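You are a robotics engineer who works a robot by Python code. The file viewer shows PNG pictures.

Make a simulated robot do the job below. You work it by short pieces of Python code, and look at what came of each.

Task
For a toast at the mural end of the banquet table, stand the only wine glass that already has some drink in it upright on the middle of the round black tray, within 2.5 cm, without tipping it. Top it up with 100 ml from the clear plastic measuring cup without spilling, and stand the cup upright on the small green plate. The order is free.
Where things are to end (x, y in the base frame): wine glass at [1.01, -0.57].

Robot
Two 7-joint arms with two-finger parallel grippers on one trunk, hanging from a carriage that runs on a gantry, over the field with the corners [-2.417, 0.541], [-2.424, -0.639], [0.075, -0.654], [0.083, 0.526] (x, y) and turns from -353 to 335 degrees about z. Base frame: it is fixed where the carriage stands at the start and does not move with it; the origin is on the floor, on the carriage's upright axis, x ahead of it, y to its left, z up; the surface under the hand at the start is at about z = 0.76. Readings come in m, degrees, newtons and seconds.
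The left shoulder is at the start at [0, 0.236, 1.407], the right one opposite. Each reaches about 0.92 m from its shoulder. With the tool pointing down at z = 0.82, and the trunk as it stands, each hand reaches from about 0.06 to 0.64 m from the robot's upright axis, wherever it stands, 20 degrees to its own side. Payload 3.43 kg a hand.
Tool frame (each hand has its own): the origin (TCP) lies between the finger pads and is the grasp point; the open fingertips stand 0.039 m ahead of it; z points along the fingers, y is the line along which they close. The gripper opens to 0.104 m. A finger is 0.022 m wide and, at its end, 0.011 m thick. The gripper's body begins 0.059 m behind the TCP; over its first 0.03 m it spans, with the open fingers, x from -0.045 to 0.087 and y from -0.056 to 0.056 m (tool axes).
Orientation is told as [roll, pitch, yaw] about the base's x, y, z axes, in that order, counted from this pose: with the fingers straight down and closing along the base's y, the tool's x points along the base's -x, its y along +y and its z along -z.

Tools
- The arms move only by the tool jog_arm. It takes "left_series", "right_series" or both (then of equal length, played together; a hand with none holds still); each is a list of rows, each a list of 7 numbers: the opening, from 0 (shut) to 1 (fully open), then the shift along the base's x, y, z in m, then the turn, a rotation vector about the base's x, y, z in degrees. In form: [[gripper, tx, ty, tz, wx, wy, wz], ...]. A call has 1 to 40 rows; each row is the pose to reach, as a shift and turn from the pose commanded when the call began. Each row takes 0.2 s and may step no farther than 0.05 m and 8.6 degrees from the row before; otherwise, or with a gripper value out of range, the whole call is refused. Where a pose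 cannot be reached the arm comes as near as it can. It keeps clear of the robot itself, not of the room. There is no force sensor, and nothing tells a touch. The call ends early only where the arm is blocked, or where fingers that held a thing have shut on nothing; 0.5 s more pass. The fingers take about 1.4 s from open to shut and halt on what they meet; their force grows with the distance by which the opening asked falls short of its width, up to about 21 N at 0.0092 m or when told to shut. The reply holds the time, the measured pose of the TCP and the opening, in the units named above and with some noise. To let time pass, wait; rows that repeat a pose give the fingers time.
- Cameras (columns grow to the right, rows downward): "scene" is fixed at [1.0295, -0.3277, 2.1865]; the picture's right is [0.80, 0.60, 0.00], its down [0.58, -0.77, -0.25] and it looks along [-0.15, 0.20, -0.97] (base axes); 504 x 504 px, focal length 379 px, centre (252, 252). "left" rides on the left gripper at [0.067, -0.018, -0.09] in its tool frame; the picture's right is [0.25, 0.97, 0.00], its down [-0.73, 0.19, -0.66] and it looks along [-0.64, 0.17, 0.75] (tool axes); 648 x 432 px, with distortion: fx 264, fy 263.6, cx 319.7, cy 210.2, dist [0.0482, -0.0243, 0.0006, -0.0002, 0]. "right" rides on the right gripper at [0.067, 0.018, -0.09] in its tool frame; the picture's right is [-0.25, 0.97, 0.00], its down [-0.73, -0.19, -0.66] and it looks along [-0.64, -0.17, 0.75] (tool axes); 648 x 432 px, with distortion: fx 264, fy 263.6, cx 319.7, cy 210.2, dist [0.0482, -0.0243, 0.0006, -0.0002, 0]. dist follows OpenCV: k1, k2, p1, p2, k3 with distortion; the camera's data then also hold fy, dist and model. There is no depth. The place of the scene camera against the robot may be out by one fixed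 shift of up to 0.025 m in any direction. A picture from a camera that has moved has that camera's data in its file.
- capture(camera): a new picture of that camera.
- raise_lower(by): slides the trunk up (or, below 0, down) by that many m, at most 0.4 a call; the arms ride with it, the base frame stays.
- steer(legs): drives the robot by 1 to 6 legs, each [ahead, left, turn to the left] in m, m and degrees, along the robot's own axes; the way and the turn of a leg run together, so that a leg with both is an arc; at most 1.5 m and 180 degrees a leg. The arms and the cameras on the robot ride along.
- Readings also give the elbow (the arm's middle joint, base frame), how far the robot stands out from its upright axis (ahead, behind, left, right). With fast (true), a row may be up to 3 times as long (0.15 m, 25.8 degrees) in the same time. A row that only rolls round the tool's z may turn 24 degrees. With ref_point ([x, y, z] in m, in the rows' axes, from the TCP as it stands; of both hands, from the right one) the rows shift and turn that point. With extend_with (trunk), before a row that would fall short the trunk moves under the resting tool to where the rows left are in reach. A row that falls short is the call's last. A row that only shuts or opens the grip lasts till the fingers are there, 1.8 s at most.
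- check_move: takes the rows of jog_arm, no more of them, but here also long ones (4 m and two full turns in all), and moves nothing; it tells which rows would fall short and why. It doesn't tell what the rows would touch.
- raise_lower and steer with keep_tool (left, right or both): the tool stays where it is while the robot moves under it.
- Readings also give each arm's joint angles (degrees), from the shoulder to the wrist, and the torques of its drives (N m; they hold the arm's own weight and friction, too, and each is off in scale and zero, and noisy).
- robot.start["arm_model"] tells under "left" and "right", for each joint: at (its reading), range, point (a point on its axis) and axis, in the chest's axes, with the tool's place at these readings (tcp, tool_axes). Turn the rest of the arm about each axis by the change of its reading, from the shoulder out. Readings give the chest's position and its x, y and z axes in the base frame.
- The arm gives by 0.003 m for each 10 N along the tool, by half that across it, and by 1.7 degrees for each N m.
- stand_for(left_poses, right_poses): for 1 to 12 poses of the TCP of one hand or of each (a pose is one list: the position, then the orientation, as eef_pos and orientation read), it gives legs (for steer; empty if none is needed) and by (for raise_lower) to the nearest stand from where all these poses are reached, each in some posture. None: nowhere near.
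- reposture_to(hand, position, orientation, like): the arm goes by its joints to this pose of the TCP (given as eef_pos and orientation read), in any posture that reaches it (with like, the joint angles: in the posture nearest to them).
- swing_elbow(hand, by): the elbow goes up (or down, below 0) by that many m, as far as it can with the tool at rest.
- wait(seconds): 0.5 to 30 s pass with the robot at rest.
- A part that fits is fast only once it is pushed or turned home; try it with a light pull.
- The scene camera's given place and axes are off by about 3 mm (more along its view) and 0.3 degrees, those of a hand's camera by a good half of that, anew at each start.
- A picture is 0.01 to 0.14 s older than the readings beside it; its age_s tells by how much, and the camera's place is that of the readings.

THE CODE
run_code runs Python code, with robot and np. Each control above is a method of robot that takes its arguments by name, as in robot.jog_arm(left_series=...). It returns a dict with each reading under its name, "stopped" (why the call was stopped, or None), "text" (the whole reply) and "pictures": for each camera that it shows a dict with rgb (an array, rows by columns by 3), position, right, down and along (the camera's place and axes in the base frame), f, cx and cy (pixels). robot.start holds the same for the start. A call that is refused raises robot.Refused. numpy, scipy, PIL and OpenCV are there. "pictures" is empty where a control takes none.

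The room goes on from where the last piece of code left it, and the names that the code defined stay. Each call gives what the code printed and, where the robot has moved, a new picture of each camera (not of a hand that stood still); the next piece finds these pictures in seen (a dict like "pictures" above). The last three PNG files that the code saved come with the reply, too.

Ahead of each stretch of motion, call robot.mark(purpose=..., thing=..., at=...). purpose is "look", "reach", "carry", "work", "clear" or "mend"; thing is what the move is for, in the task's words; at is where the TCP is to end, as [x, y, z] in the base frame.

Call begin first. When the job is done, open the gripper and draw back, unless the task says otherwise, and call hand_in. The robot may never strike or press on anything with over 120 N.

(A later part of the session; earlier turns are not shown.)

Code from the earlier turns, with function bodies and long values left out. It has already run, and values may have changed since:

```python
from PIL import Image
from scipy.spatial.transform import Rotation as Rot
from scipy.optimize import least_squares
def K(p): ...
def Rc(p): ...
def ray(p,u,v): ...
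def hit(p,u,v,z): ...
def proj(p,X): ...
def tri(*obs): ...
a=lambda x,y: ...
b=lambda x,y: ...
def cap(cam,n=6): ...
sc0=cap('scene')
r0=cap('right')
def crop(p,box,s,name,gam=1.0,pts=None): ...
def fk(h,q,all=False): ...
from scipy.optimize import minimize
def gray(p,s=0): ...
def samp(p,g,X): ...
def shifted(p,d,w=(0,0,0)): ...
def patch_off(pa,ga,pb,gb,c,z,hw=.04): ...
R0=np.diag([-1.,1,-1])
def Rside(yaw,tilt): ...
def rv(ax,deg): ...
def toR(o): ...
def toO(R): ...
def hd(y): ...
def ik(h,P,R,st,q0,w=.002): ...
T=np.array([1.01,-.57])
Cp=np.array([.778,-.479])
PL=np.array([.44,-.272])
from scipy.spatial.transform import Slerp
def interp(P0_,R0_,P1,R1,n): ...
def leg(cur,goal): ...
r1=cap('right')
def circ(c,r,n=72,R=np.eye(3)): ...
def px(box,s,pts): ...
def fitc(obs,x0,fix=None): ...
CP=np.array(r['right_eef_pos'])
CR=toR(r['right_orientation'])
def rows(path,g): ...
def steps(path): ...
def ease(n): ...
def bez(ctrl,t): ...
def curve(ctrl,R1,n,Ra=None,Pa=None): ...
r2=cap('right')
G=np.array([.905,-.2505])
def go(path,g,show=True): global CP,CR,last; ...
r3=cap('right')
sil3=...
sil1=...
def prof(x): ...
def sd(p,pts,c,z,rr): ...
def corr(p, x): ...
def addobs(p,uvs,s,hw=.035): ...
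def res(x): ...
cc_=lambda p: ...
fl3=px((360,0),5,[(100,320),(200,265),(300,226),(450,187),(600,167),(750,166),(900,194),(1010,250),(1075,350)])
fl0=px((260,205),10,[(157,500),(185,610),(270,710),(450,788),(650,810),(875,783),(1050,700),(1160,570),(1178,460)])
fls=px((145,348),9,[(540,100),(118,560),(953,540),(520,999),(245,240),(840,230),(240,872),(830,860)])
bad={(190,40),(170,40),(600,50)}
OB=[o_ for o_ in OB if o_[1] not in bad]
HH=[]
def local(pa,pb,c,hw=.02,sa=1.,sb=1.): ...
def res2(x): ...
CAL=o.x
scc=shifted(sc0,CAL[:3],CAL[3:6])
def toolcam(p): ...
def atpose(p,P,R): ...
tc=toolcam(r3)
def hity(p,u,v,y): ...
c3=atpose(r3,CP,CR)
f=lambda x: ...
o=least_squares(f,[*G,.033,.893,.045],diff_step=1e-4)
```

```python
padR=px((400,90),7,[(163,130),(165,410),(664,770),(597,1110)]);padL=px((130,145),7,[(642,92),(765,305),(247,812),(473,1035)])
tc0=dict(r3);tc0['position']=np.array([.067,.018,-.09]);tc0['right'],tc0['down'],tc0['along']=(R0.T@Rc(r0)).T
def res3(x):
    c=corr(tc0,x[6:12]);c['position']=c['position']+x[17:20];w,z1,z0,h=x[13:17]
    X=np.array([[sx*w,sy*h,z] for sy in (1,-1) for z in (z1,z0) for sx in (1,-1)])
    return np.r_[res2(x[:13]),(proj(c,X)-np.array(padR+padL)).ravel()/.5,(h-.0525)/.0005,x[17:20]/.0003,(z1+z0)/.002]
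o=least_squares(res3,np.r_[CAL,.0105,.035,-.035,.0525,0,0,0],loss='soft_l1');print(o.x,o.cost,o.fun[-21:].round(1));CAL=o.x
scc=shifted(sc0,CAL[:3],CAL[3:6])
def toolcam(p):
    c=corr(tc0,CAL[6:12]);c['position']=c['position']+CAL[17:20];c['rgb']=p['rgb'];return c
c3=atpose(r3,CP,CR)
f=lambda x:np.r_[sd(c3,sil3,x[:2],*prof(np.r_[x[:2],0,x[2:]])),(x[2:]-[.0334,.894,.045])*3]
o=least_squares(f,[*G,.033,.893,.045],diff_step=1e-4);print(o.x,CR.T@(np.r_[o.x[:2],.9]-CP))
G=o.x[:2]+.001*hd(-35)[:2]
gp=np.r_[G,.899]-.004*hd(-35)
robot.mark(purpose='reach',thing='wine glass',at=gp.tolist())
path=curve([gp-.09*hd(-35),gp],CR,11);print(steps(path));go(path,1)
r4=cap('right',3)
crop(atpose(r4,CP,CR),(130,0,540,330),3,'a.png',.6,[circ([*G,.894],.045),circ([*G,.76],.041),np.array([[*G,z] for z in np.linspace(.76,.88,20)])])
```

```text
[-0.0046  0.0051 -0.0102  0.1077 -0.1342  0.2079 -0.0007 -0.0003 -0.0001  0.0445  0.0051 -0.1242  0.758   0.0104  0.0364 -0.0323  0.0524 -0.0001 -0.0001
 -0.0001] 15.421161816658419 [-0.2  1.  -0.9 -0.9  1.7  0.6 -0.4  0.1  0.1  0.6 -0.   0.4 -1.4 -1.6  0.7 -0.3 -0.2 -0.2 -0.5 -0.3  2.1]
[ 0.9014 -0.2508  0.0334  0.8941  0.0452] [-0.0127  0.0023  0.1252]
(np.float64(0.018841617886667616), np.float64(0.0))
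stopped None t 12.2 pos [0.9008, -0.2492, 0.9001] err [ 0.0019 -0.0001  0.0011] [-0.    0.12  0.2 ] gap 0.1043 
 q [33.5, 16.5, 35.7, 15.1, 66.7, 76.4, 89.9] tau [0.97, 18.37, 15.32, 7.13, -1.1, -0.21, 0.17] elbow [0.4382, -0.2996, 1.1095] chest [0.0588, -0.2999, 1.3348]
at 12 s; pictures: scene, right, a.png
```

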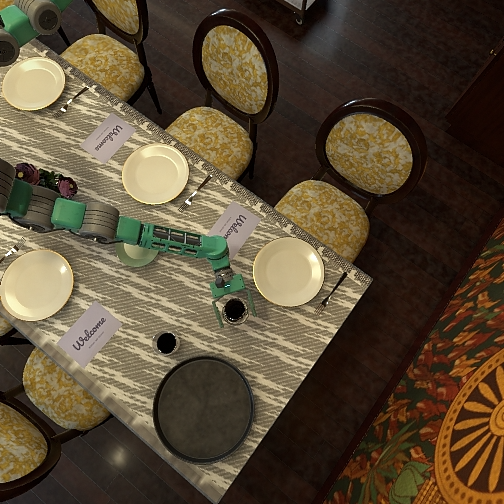

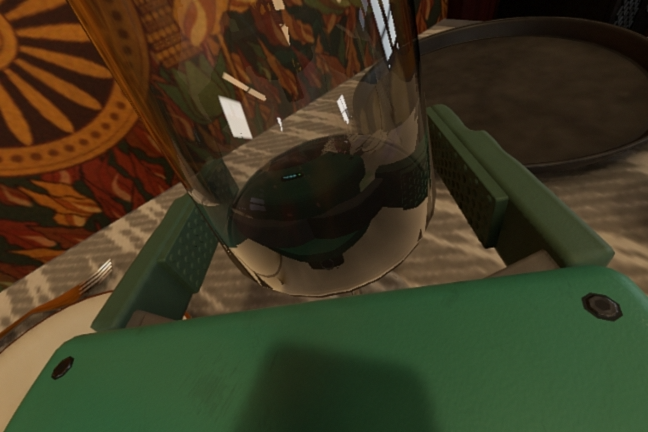

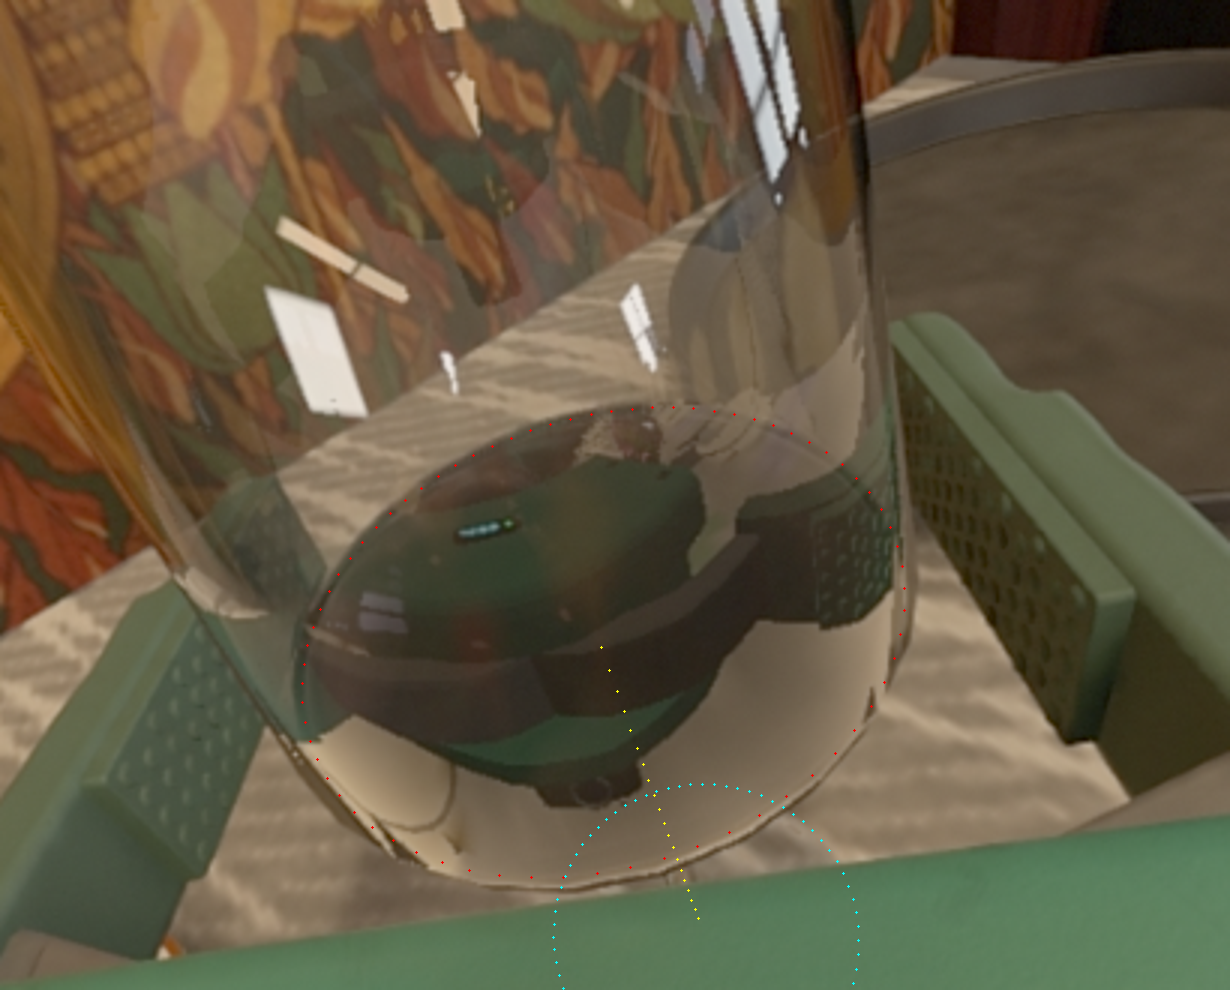

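```python
go([(CP,CR)],.79)
r5=cap('right',3)
Tt=np.array([1.008,-.570])
pl=np.r_[Tt,.899+.009]-.003*hd(-42)
path=curve([CP+[0,0,.10],pl+[0,0,.12],pl],Rside(-42,8),26)
print(steps(path),robot.check_move(right_series=rows(path,.79))['text'])
for P,R in path[::2]: print(P,round(np.linalg.norm(P[:2]-Tt),3),round(np.linalg.norm(P[:2]-Cp),3))
```

```text
stopped None t 13.1 pos [0.9009, -0.2491, 0.9002] err [ 0.002  -0.      0.0012] [-0.1   0.07  0.21] gap 0.0901 
 q [33.5, 16.4, 35.7, 15.1, 66.7, 76.4, 89.9] tau [2.01, 18.74, 15.0, 6.45, -1.19, -0.13, 0.2] elbow [0.4382, -0.2996, 1.1095] chest [0.0589, -0.2998, 1.3348]
(np.float64(0.030399148430557153), np.float64(0.42187838089363944)) every row is in reach
[ 0.8989 -0.2491  0.9001] 0.339 0.26
[ 0.8993 -0.25    0.9085] 0.338 0.259
[ 0.9013 -0.2561  0.9238] 0.332 0.255
[ 0.907  -0.2732  0.9431] 0.314 0.243
[ 0.9178 -0.3054  0.9625] 0.28 0.223
[ 0.9335 -0.3524  0.978 ] 0.23 0.201
[ 0.9523 -0.4085  0.986 ] 0.171 0.188
[ 0.9712 -0.4647  0.9846] 0.112 0.194
[ 0.9869 -0.5117  0.9738] 0.062 0.211
[ 0.9977 -0.5439  0.9563] 0.028 0.229
[ 1.0034 -0.5609  0.9364] 0.01 0.24
[ 1.0054 -0.567   0.9192] 0.004 0.244
[ 1.0058 -0.568   0.9093] 0.003 0.245
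at 13 s; pictures: scene, right
```

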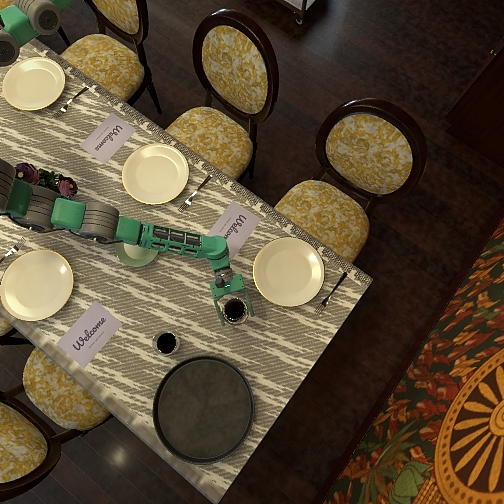

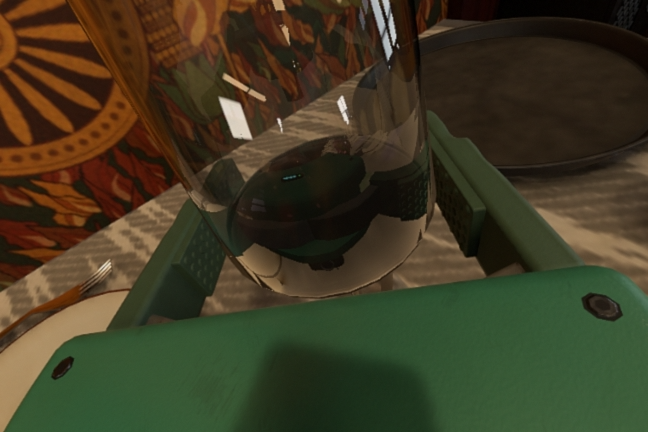

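```python
pl=np.r_[Tt,.899+.011]-.003*hd(-42)
path=curve([CP+[0,0,.10],pl+[0,0,.11],pl],Rside(-42,8),24)
robot.mark(purpose='carry',thing='wine glass',at=[pl[0],pl[1],.903])
go(path,.79)
r6=cap('right',3);s6=cap('scene',3);P6=(CP.copy(),CR.copy())
Image.fromarray(np.hstack([255*(r5['rgb'][:330,130:480]/255)**.6,255*(r6['rgb'][:330,130:480]/255)**.6]).astype(np.uint8)).resize((1400,660),Image.BICUBIC).save('a.png')
sC=lambda p:shifted(p,CAL[:3],CAL[3:6])
crop(sC(s6),(145,348,265,472),8,'b.png',.6,[circ([*Tt,.996],.033),circ([*Tt,.764],.161)])
crop(r6,(0,0,648,432),2,'c.png',.5)
```

```text
stopped None t 18.2 pos [1.0062, -0.5674, 0.9094] err [ 0.0004  0.0006 -0.0006] [-0.27 -0.3  -0.  ] gap 0.0901 
 q [67.0, 40.9, 8.6, 14.8, 58.9, 48.5, 107.6] tau [1.82, 24.36, 17.05, 7.87, -1.07, 0.17, 0.19] elbow [0.5238, -0.411, 1.1364] chest [0.0587, -0.2997, 1.3352]
at 18 s; pictures: scene, right, a.png, b.png, c.png
```

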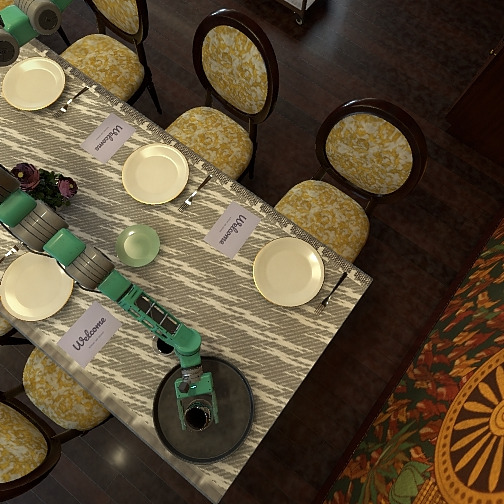

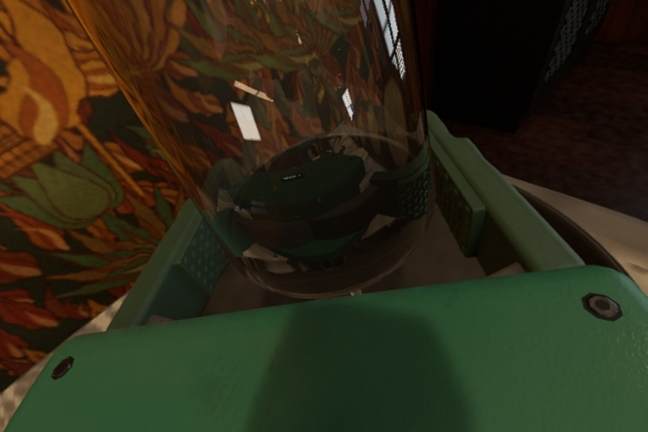

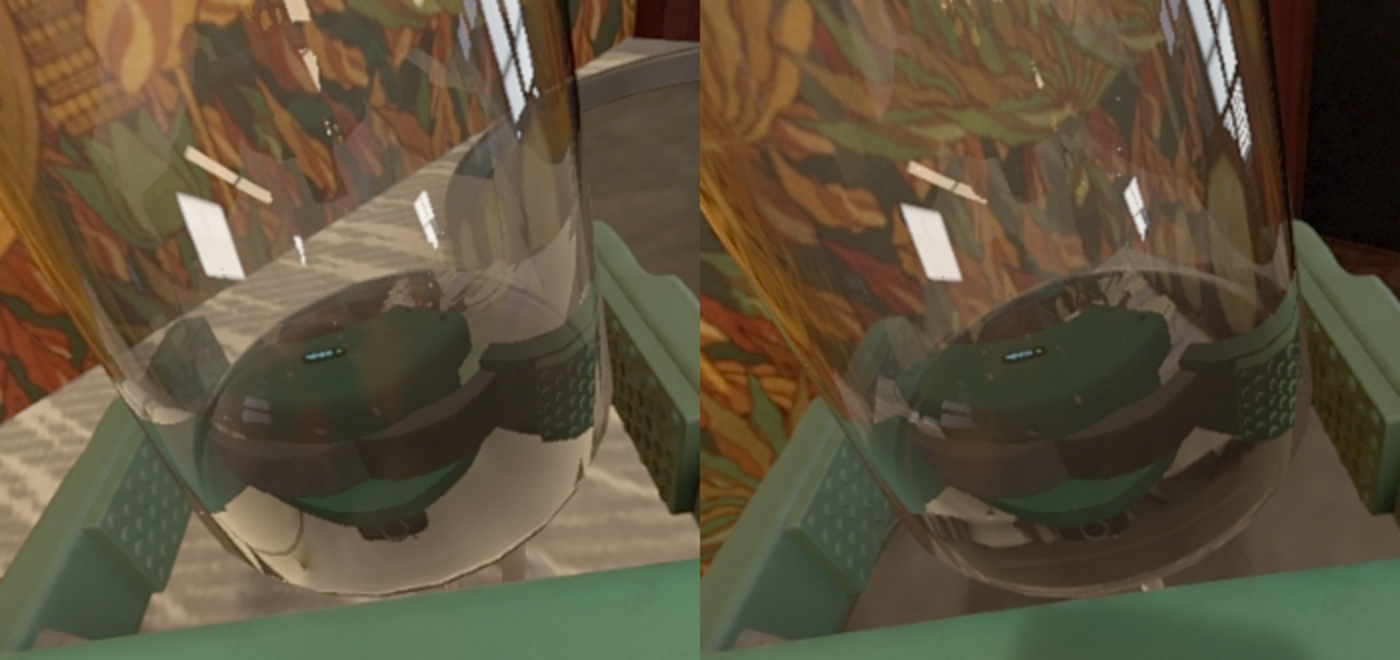

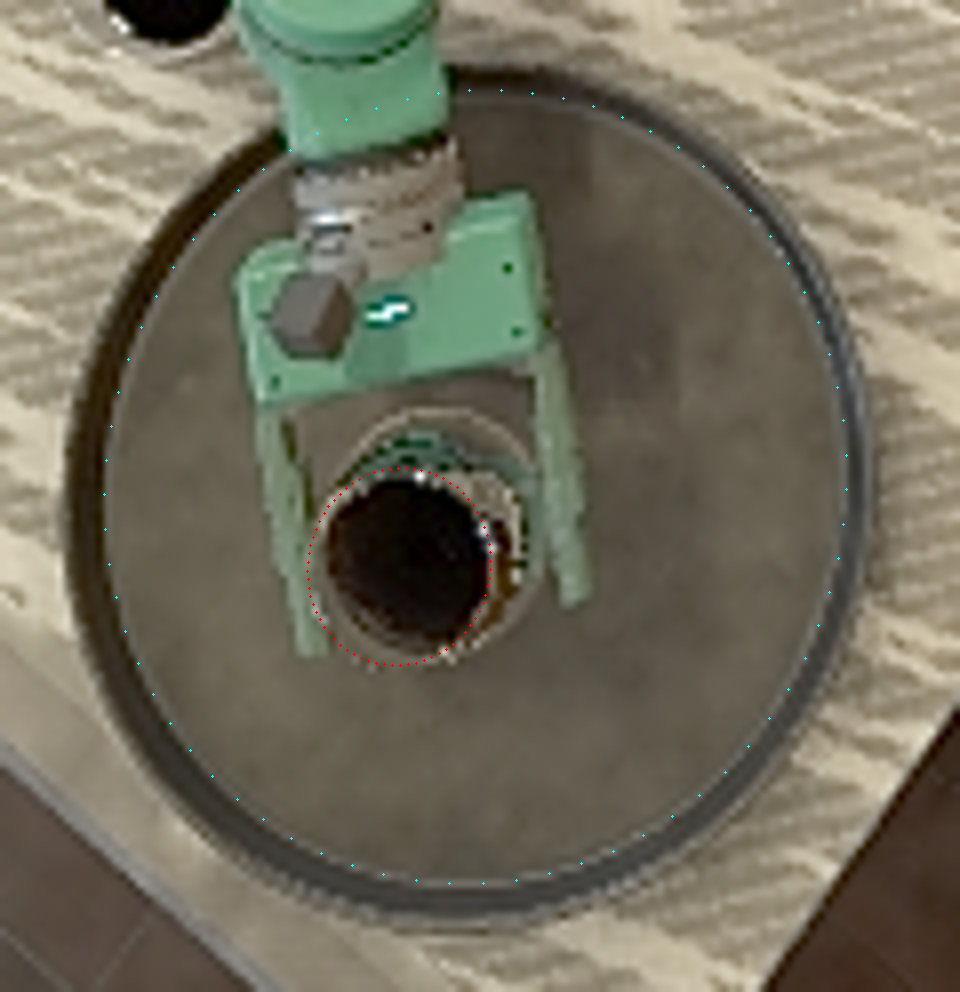

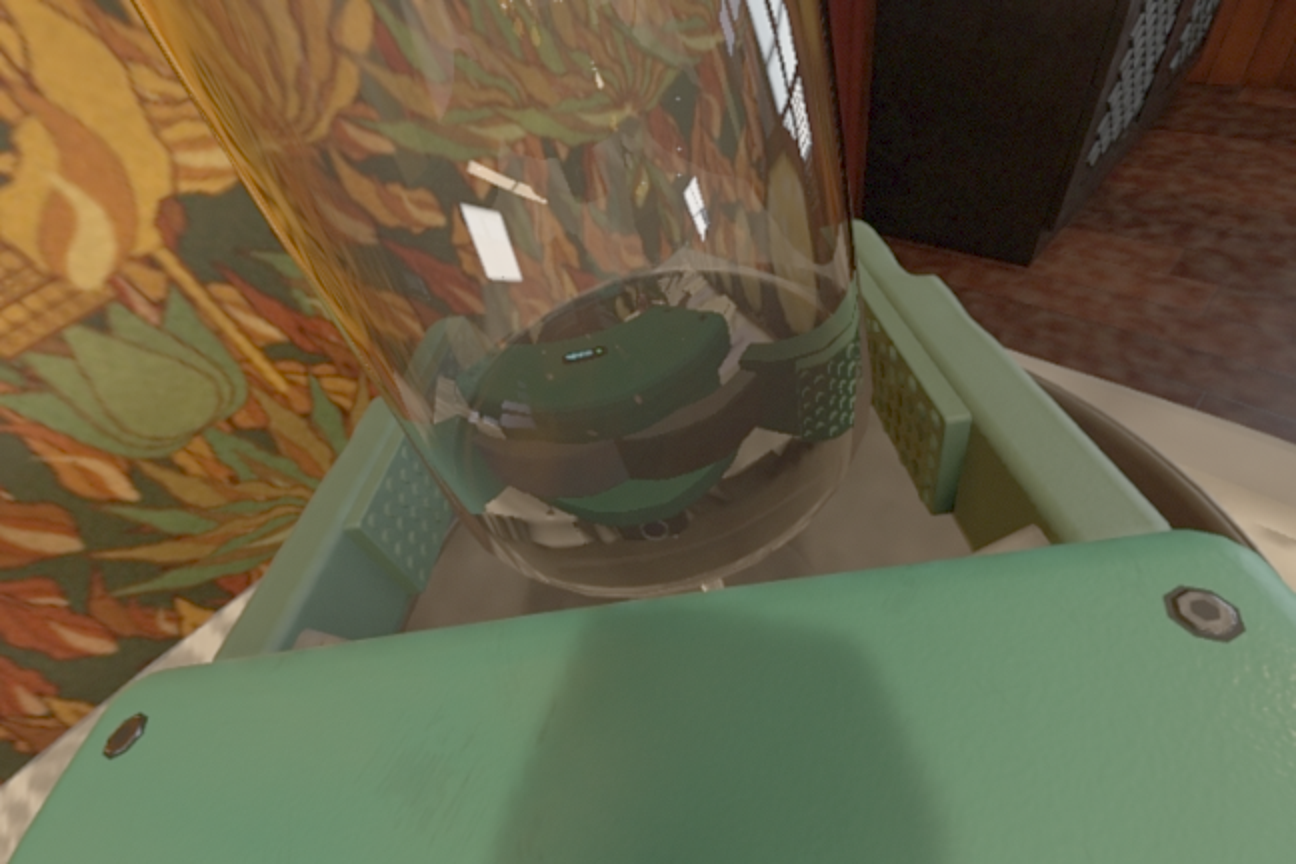

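```python
go(curve([np.r_[CP[:2],.903]],CR,4),.79)
r7=cap('right',3)
Image.fromarray(np.hstack([255*(r6['rgb'][:330,130:480]/255)**.6,255*(r7['rgb'][:330,130:480]/255)**.6]).astype(np.uint8)).resize((1400,660),Image.BICUBIC).save('a.png')
```

```text
stopped None t 19.3 pos [1.0057, -0.568, 0.9039] err [-0.0001 -0.      0.0009] [-0.2  -0.09 -0.19] gap 0.0901 
 q [67.0, 45.5, 2.1, 14.8, 56.8, 49.3, 109.9] tau [1.27, 23.63, 16.09, 7.23, -0.97, 0.22, 0.21] elbow [0.5337, -0.4135, 1.1385] chest [0.0589, -0.2998, 1.3352]
at 19 s; pictures: scene, right, a.png
```

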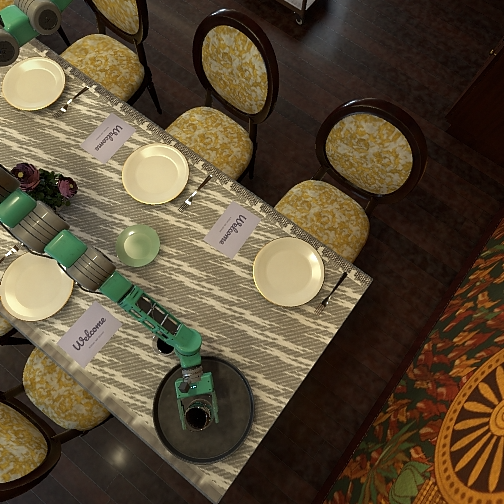

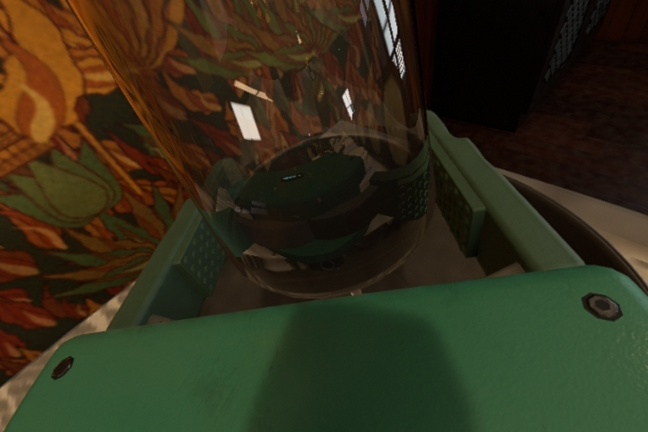

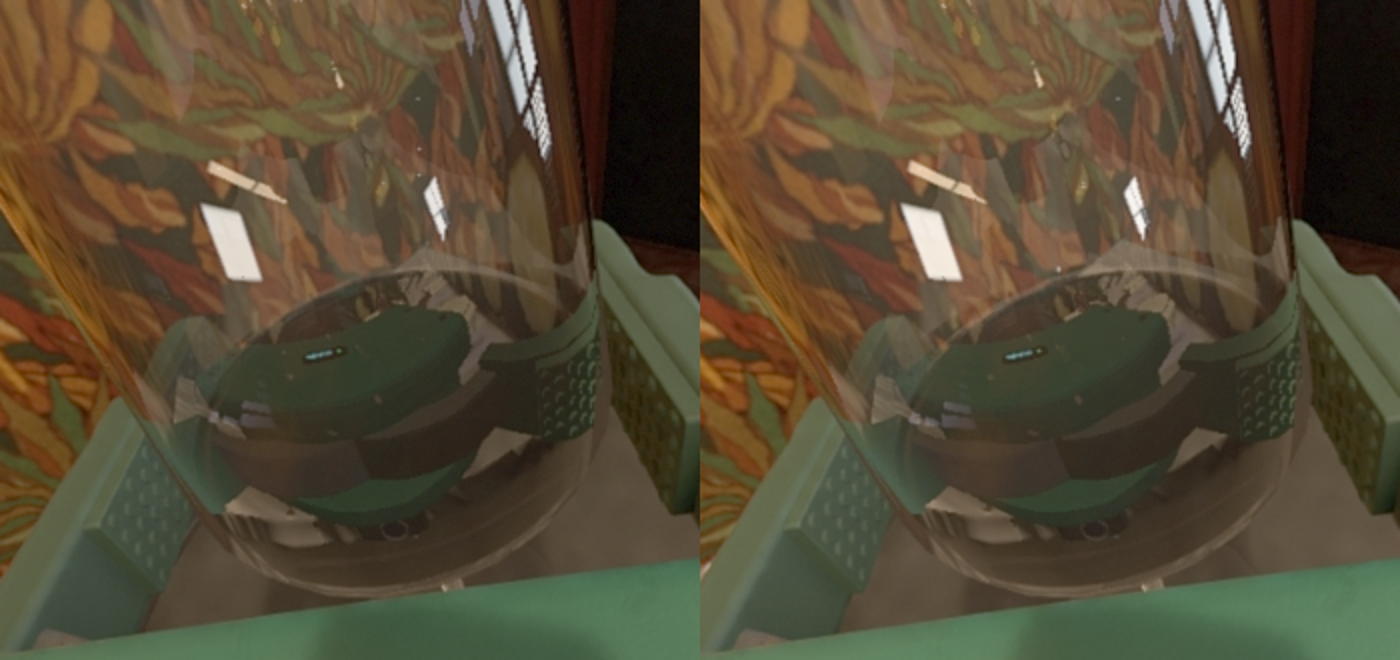

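```python
go(curve([np.r_[CP[:2],.901]],CR,2),.79)
r8=cap('right',3)
Image.fromarray(np.hstack([255*(r7['rgb'][:330,130:480]/255)**.6,255*(r8['rgb'][:330,130:480]/255)**.6]).astype(np.uint8)).resize((1400,660),Image.BICUBIC).save('a.png')
# cup fit from the pictures so far
c3=cc_(r3);c0=cc_(r0)
cr0=px((305,170),12,[(215,570),(260,480),(350,415),(450,397),(560,410),(640,460),(677,550),(612,668),(430,738),(280,685)])
cr3=px((360,0),5,[(1105,345),(1138,298),(1200,263),(1417,238),(1150,408),(1250,455)])
crs=px((140,285),10,[(122,580),(138,520),(260,450),(400,575),(265,712)])
print('cup rim',fitc([(c0,cr0),(c3,cr3),(scc,crs)],[*Cp,.85,.045]))
lq3=px((360,0),5,[(1040,580),(1060,628),(1110,662),(1180,688),(1330,712),(1420,705),(1140,505),(1295,487),(1420,510),(1070,538)])
lq0=px((305,170),12,[(275,480),(350,528),(450,540),(540,505),(598,450)])
lqs=px((140,285),10,[(170,590),(362,575),(270,479),(260,688)])
print('liq',fitc([(c0,lq0),(c3,lq3),(scc,lqs)],[*Cp,.81,.035]))
bs3=px((360,0),5,[(950,780),(985,835),(1100,888),(1230,905),(1330,888),(1385,850)])
print('base',fitc([(c3,bs3),(c0,px((305,170),12,[(255,215),(330,145),(430,118),(520,145)]))],[*Cp,.76,.035],lambda x:[x[2]-.761]))
```

```text
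stopped None t 19.8 pos [1.0058, -0.568, 0.9028] err [ 0.     -0.      0.0018] [-0.54 -0.19 -0.08] gap 0.0901 
 q [67.0, 48.2, -0.2, 12.9, 55.0, 50.1, 111.6] tau [1.31, 22.05, 13.97, 6.55, -0.65, 0.09, 0.39] elbow [0.5392, -0.414, 1.1458] chest [0.0579, -0.2998, 1.3354]
cup rim (array([ 0.7727, -0.4782,  0.8538,  0.0428]), np.float64(0.002558862385511423))
liq (array([ 0.7702, -0.4791,  0.8073,  0.036 ]), np.float64(0.001139406533595438))
base (array([ 0.771 , -0.4783,  0.7605,  0.0366]), np.float64(0.0005064189864317209))
at 20 s; pictures: scene, a.png
```

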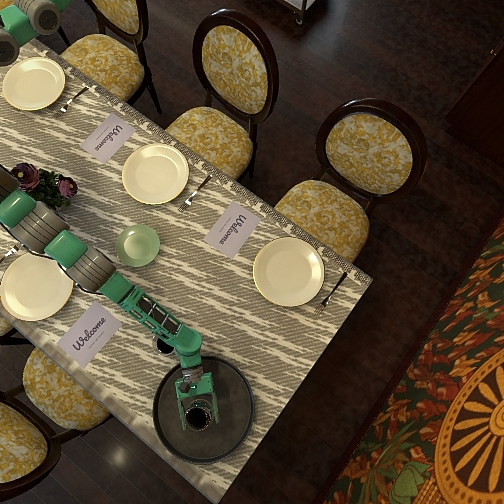

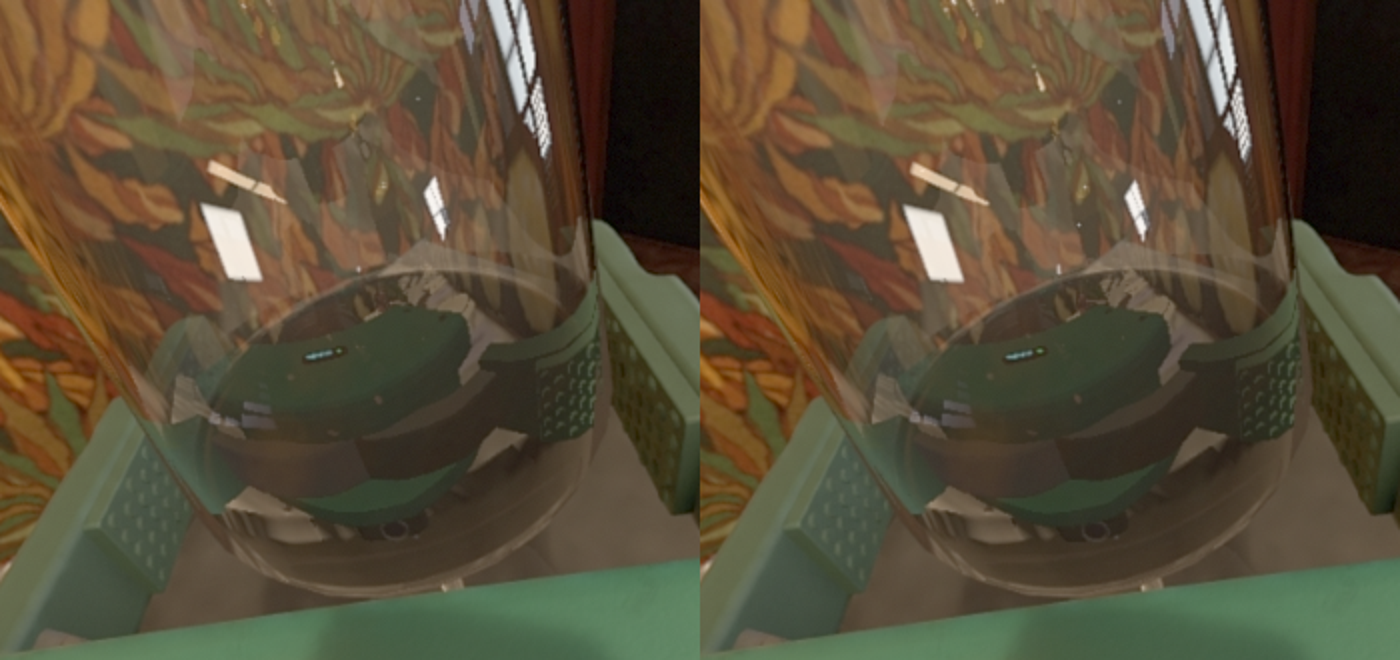

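```python
def boxpts(x,y,z,s=.005):
    g=np.meshgrid(*[np.linspace(a_,b_,max(2,int(abs(b_-a_)/s)+1)) for a_,b_ in (x,y,z)]);return np.c_[g[0].ravel(),g[1].ravel(),g[2].ravel()]
def hand(gap):
    h=gap/2
    return np.vstack([boxpts((-.011,.011),(s*h,s*(h+.012)),(.015,.039),.003) for s in(1,-1)]+[boxpts((-.011,.011),(s*h,s*(h+.018)),(-.059,.015),.003) for s in(1,-1)]+[boxpts((-.045,.087),(-.056,.056),(-.13,-.059),.008),boxpts((-.045,.045),(-.045,.045),(-.26,-.13),.015)])
def dist_rev(X,c,zs,rs):
    z=np.linspace(zs[0],zs[-1],80);r_=np.interp(z,zs,rs);rho=np.linalg.norm(X[:,:2]-c,axis=1)
    return np.min(np.hypot(np.maximum(rho[:,None]-r_,0),X[:,2:3]-z))
GZ=np.array([.762,.768,.875,.893,.898,.989]);GR=np.array([.041,.005,.005,.043,.0455,.0335])
Cp=np.array([.771,-.4785]);YC=-45
prec=np.r_[Cp,.845]-.115*hd(YC)
ctrl=[CP-.17*hd(-42)+[0,0,.01],np.array([.78,-.35,.95]),prec-.04*hd(YC)+[0,0,.035],prec]
n=24;ts=ease(n);sl=Slerp([0,1],Rot.from_matrix([CR,Rside(YC,25)]))
sm=lambda t:np.clip(t,0,1)**2*(3-2*np.clip(t,0,1))
path=[(bez([CP]+ctrl,t),sl(sm((t-.15)/.85)).as_matrix()) for t in ts]
H=hand(.104)
for P,R in path:
    X=P+H@R.T;print(P,round(dist_rev(X,Tt,GZ,GR),4),round(dist_rev(X,Cp,[.76,.86],[.037,.045]),4),round(X[:,2].min(),3))
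print(steps(path),robot.check_move(right_series=rows(path,1))['text'])
crop(r0,(360,0,500,75),9,'a.png',.6);crop(sc0,(108,218,168,275),16,'b.png',.8)
```

```text
[ 1.0036 -0.566   0.9012] 0.0068 0.0261 0.865
[ 0.9972 -0.5603  0.9017] 0.0069 0.0251 0.865
[ 0.9868 -0.5508  0.9027] 0.0067 0.0242 0.866
[ 0.9726 -0.5379  0.9043] 0.0074 0.0231 0.868
[ 0.9551 -0.5221  0.9064] 0.0161 0.02 0.87
[ 0.9347 -0.5039  0.909 ] 0.0343 0.0188 0.873
[ 0.912  -0.4842  0.9118] 0.0589 0.0173 0.876
[ 0.8875 -0.464   0.9144] 0.0867 0.0187 0.879
[ 0.8617 -0.4443  0.9163] 0.116 0.0216 0.882
[ 0.8353 -0.4261  0.9169] 0.145 0.0283 0.884
[ 0.809  -0.4102  0.916 ] 0.1726 0.0368 0.885
[ 0.7837 -0.3974  0.9131] 0.1978 0.0327 0.884
[ 0.7601 -0.3879  0.9083] 0.22 0.0267 0.881
[ 0.739  -0.3819  0.9017] 0.2387 0.0223 0.877
[ 0.7211 -0.3789  0.8938] 0.2535 0.0305 0.87
[ 0.7069 -0.3786  0.8852] 0.2643 0.0397 0.861
[ 0.6966 -0.3803  0.8765] 0.2715 0.0451 0.851
[ 0.69   -0.3831  0.8683] 0.2755 0.0491 0.843
[ 0.6867 -0.3866  0.8611] 0.2769 0.0516 0.835
[ 0.6859 -0.39    0.8552] 0.2764 0.0522 0.829
[ 0.6866 -0.393   0.8506] 0.2749 0.0512 0.824
[ 0.688  -0.3953  0.8474] 0.273 0.0496 0.821
[ 0.6892 -0.3967  0.8456] 0.2716 0.0483 0.819
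[ 0.6897 -0.3972  0.845 ] 0.2711 0.0478 0.819
(np.float64(0.03253291553019625), np.float64(1.964262013368994)) every row is in reach
at 20 s; pictures: scene, a.png, b.png
```

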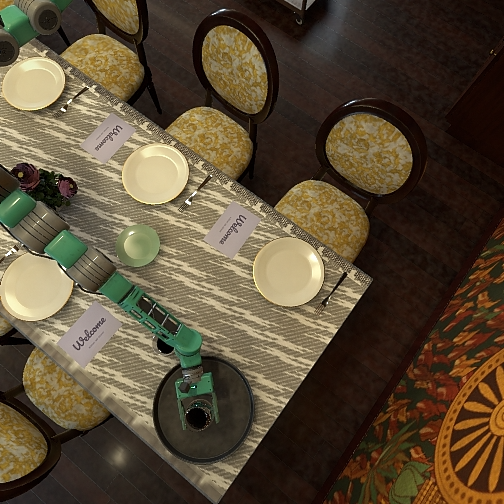

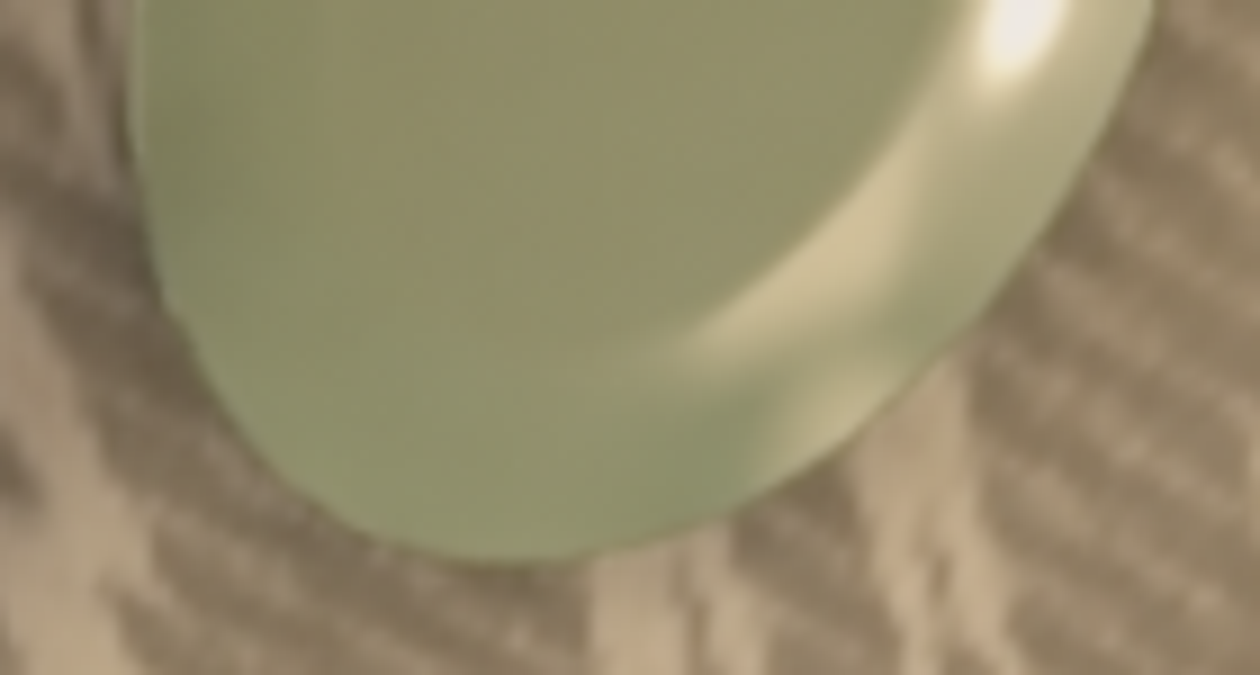

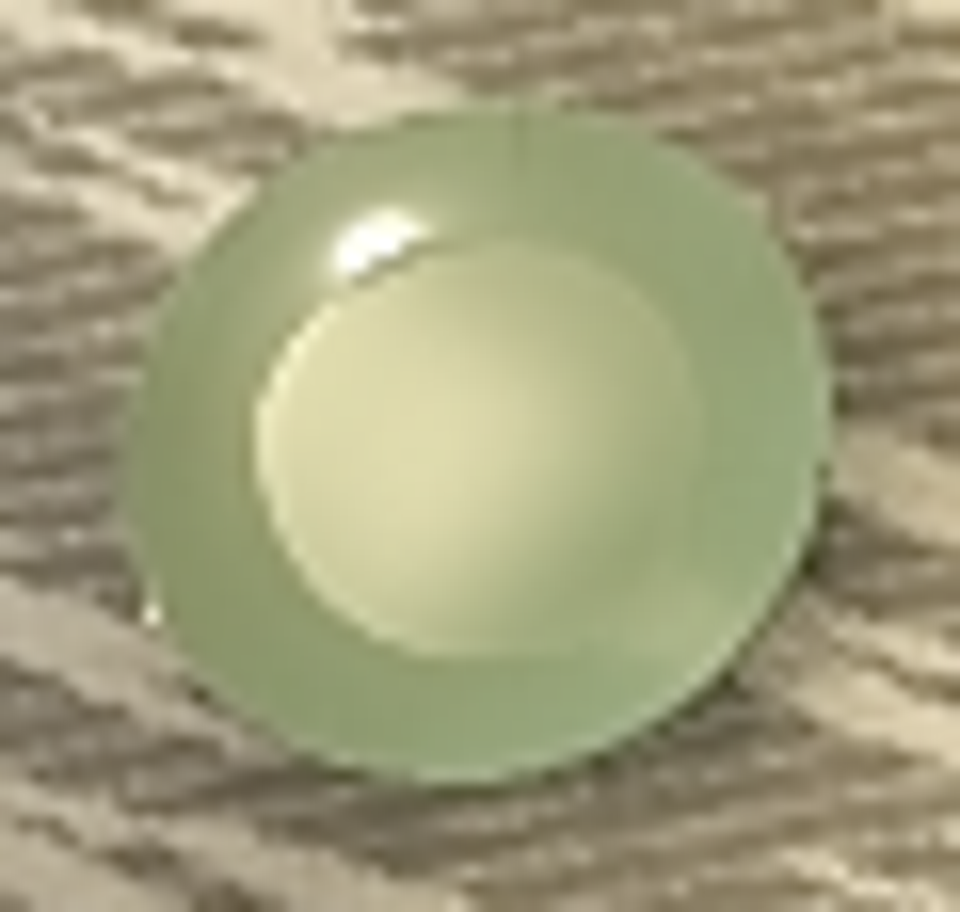

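```python
pr0=px((360,0),9,[(127,100),(160,290),(260,468),(380,543),(510,566),(700,523),(850,440),(1000,295),(1155,20)])
prs=px((108,218),16,[(120,480),(160,300),(300,160),(510,100),(740,195),(833,400),(790,580),(620,750),(460,786),(280,745),(150,615)])
print('plate rim',fitc([(c0,pr0),(scc,prs)],[*PL,.78,.085]))
back=CP-.125*hd(-42)+[0,0,.065]
robot.mark(purpose='clear',thing='wine glass',at=back.tolist())
go([(CP,CR)],1)
r9=cap('right',2);P9=(CP.copy(),CR.copy())
if last['right_finger_gap']>.102:
    go(curve([CP-.05*hd(-42)+[0,0,.02],back],CR,9),1)
    r10=cap('right',4);P10=(CP.copy(),CR.copy());s10=cap('scene',4)
    crop(cc_(r10),(220,0,460,280),4,'a.png',.5,[circ([*Tt,.989],.033),circ([*Tt,.898],.045),circ([*Tt,.763],.041)])
    crop(sC(s10),(175,390,225,440),20,'b.png',.6,[circ([*Tt,.989],.033)])
```

```text
plate rim (array([ 0.4397, -0.2714,  0.7766,  0.0854]), np.float64(0.00045560509660096213))
stopped None t 20.8 pos [1.0065, -0.5677, 0.9013] err [0.0007 0.0003 0.0003] [-0.05  0.18  0.01] gap 0.1039 
 q [67.0, 47.7, 0.9, 12.4, 55.6, 49.7, 111.5] tau [1.86, 22.53, 14.87, 6.44, -0.87, 0.16, 0.25] elbow [0.5377, -0.4092, 1.1486] chest [0.0576, -0.2997, 1.3353]
stopped None t 23.0 pos [0.9137, -0.4847, 0.9668] err [ 0.0008 -0.0003  0.0008] [-0.05  0.18  0.01] gap 0.1039 
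 q [57.6, -6.5, 49.0, 40.2, 79.4, 56.6, 77.3] tau [1.66, 14.64, 15.42, 8.57, -1.13, -0.37, 0.23] elbow [0.3884, -0.3849, 1.0798] chest [0.06, -0.2981, 1.3356]
at 23 s; pictures: scene, right, a.png, b.png
```

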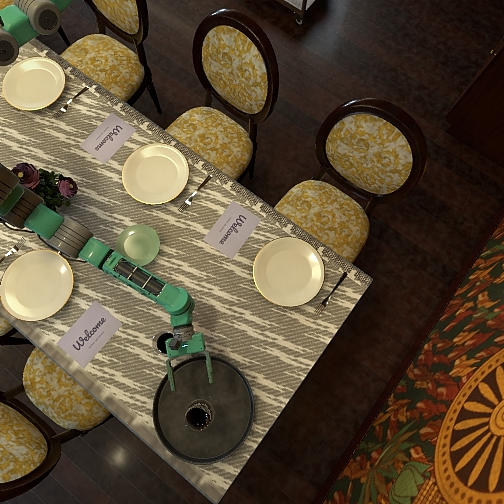

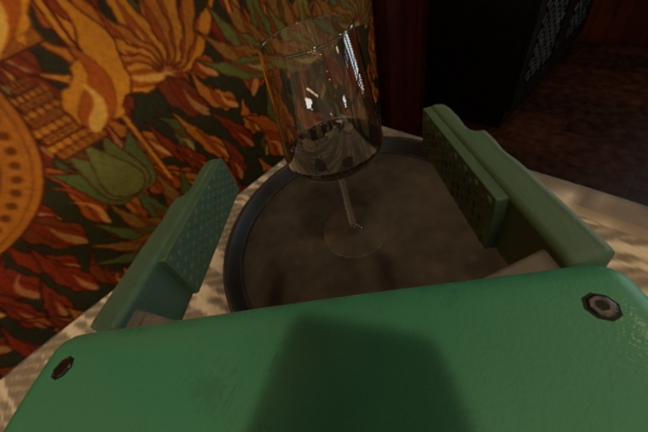

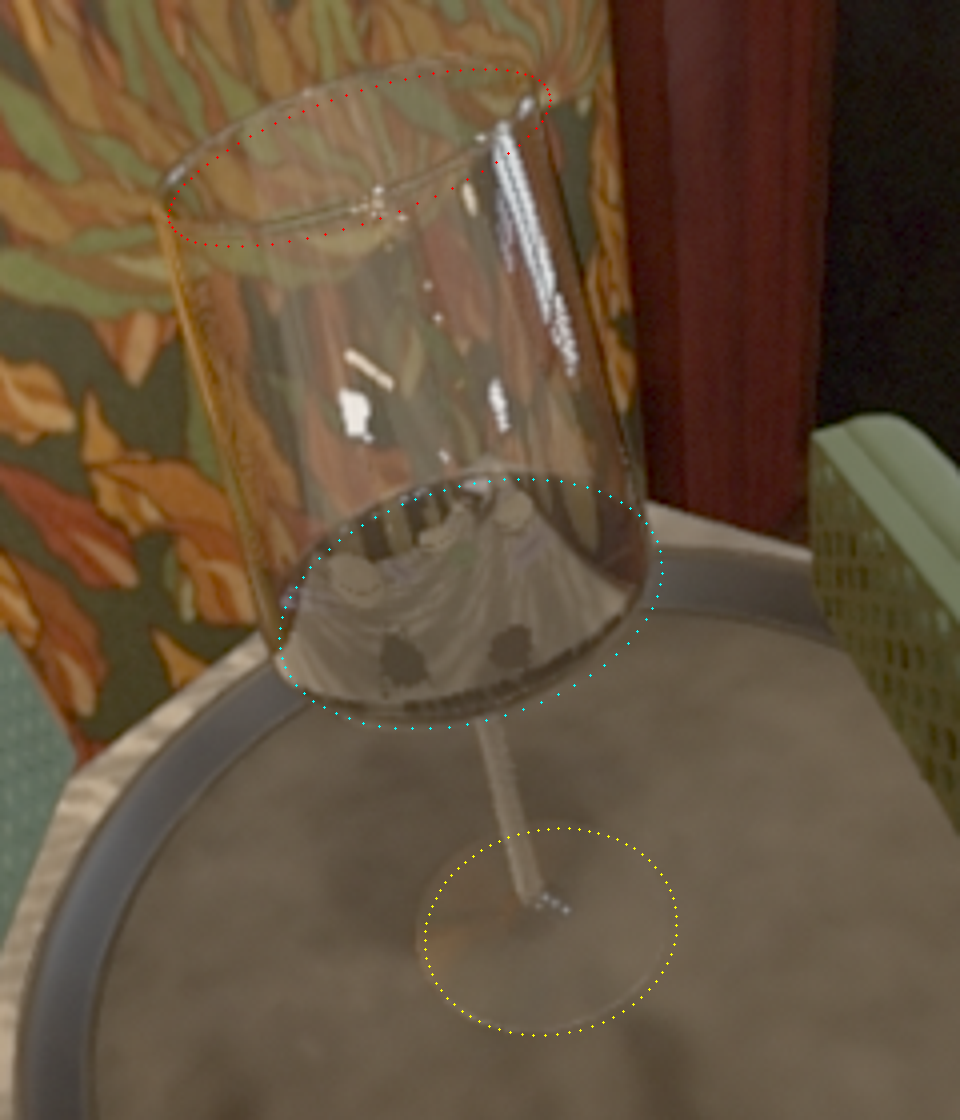

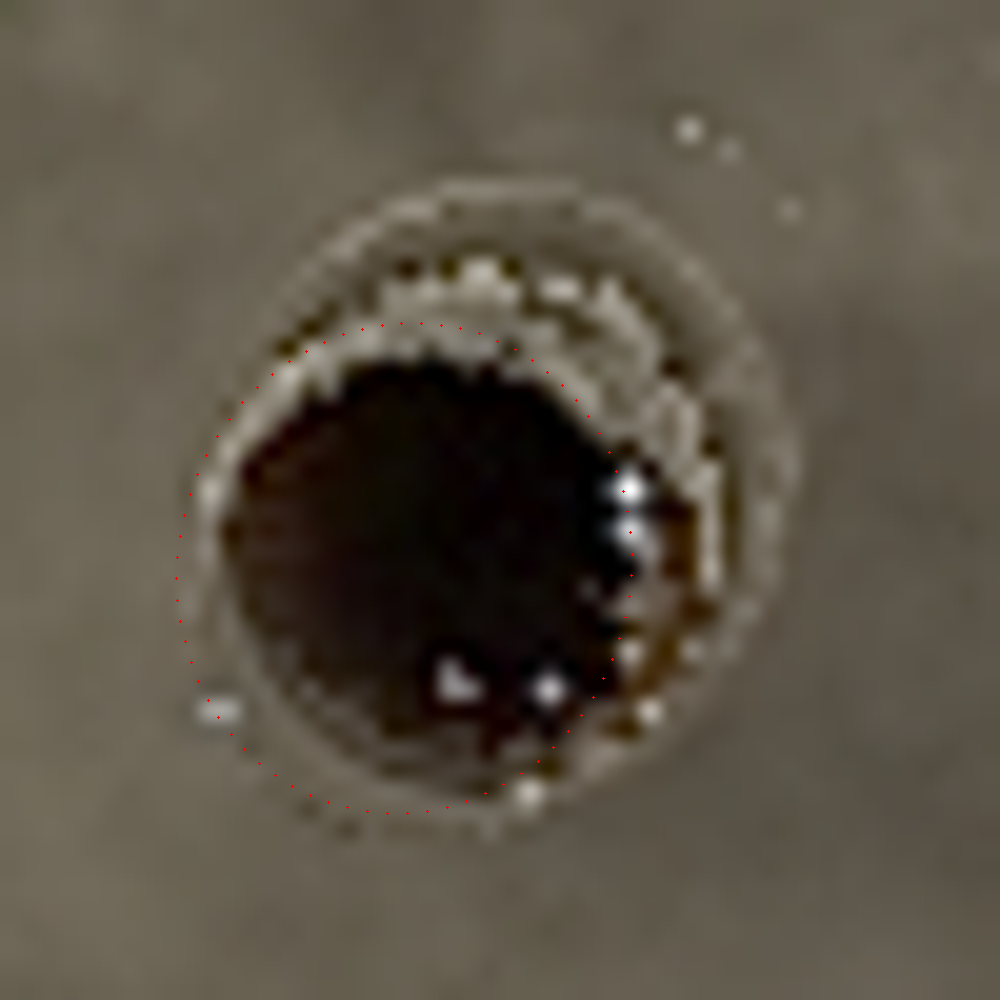

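```python
gr10=px((220,0),4,[(162,200),(178,173),(240,125),(310,92),(440,60),(500,60),(542,85),(482,143),(370,206),(260,230),(200,228)])
print(fitc([(atpose(r10,*P10),gr10)],[*Tt,.99,.033],lambda x:[(x[:2]-Tt)@hd(-42)[:2]]))
print(fitc([(cc_(r10),gr10)],[*Tt,.99,.033],lambda x:[(x[:2]-Tt)@hd(-42)[:2]]))
prec=np.r_[Cp,.855]-.12*hd(YC)
path=curve([np.array([.78,-.42,.975]),prec-.05*hd(YC)+[0,0,.07],prec],Rside(YC,25),15)
for P,R in path:
    X=P+H@R.T;print(P,round(dist_rev(X,Cp,[.76,.86],[.037,.045]),4),round(X[:,2].min(),3))
ck=robot.check_move(right_series=rows(path,1))['text'];print(steps(path),ck)
if 'every row' in ck and min(dist_rev(P+H@R.T,Cp,[.76,.86],[.037,.045]) for P,R in path)>.025:
    robot.mark(purpose='reach',thing='clear plastic measuring cup',at=(np.r_[Cp,.806]-.015*hd(YC)).tolist())
    go(path,1)
    r11=cap('right',8);P11=(CP.copy(),CR.copy())
    crop(r11,(230,0,430,200),6,'a.png',.7)
```

```text
(array([ 1.0077, -0.5703,  0.9905,  0.0328]), np.float64(0.0008375662167582722))
(array([ 1.0087, -0.5692,  0.9912,  0.0325]), np.float64(0.0008142297145912128))
[ 0.9085 -0.4822  0.9663] 0.0705 0.93
[ 0.8957 -0.476   0.9668] 0.0713 0.931
[ 0.8751 -0.4661  0.967 ] 0.0725 0.932
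[ 0.848  -0.4531  0.9658] 0.0726 0.933
[ 0.8164 -0.4381  0.9623] 0.0726 0.931
[ 0.7831 -0.4225  0.9558] 0.0757 0.926
[ 0.751  -0.408   0.9461] 0.0649 0.919
[ 0.7232 -0.3961  0.9335] 0.0543 0.908
[ 0.7018 -0.3879  0.9188] 0.0548 0.895
[ 0.688  -0.3839  0.9031] 0.0601 0.879
[ 0.6814 -0.3836  0.8879] 0.0613 0.863
[ 0.6804 -0.3861  0.8745] 0.0581 0.849
[ 0.6825 -0.3896  0.864 ] 0.0547 0.838
[ 0.685  -0.3925  0.8573] 0.0522 0.831
[ 0.6861 -0.3936  0.855 ] 0.0512 0.829
(np.float64(0.03734332212218481), np.float64(1.8042408336405993)) every row is in reach
stopped None t 26.5 pos [0.6872, -0.3931, 0.8553] err [0.0011 0.0005 0.0003] [-0.02 -0.26 -0.04] gap 0.1039 
 q [37.0, -44.9, 57.1, 63.7, 88.4, 81.1, 73.1] tau [1.88, 4.8, 12.23, 7.62, -1.12, -0.46, 0.13] elbow [0.2316, -0.4204, 1.0753] chest [0.0597, -0.2985, 1.338]
at 27 s; pictures: scene, right, a.png
```

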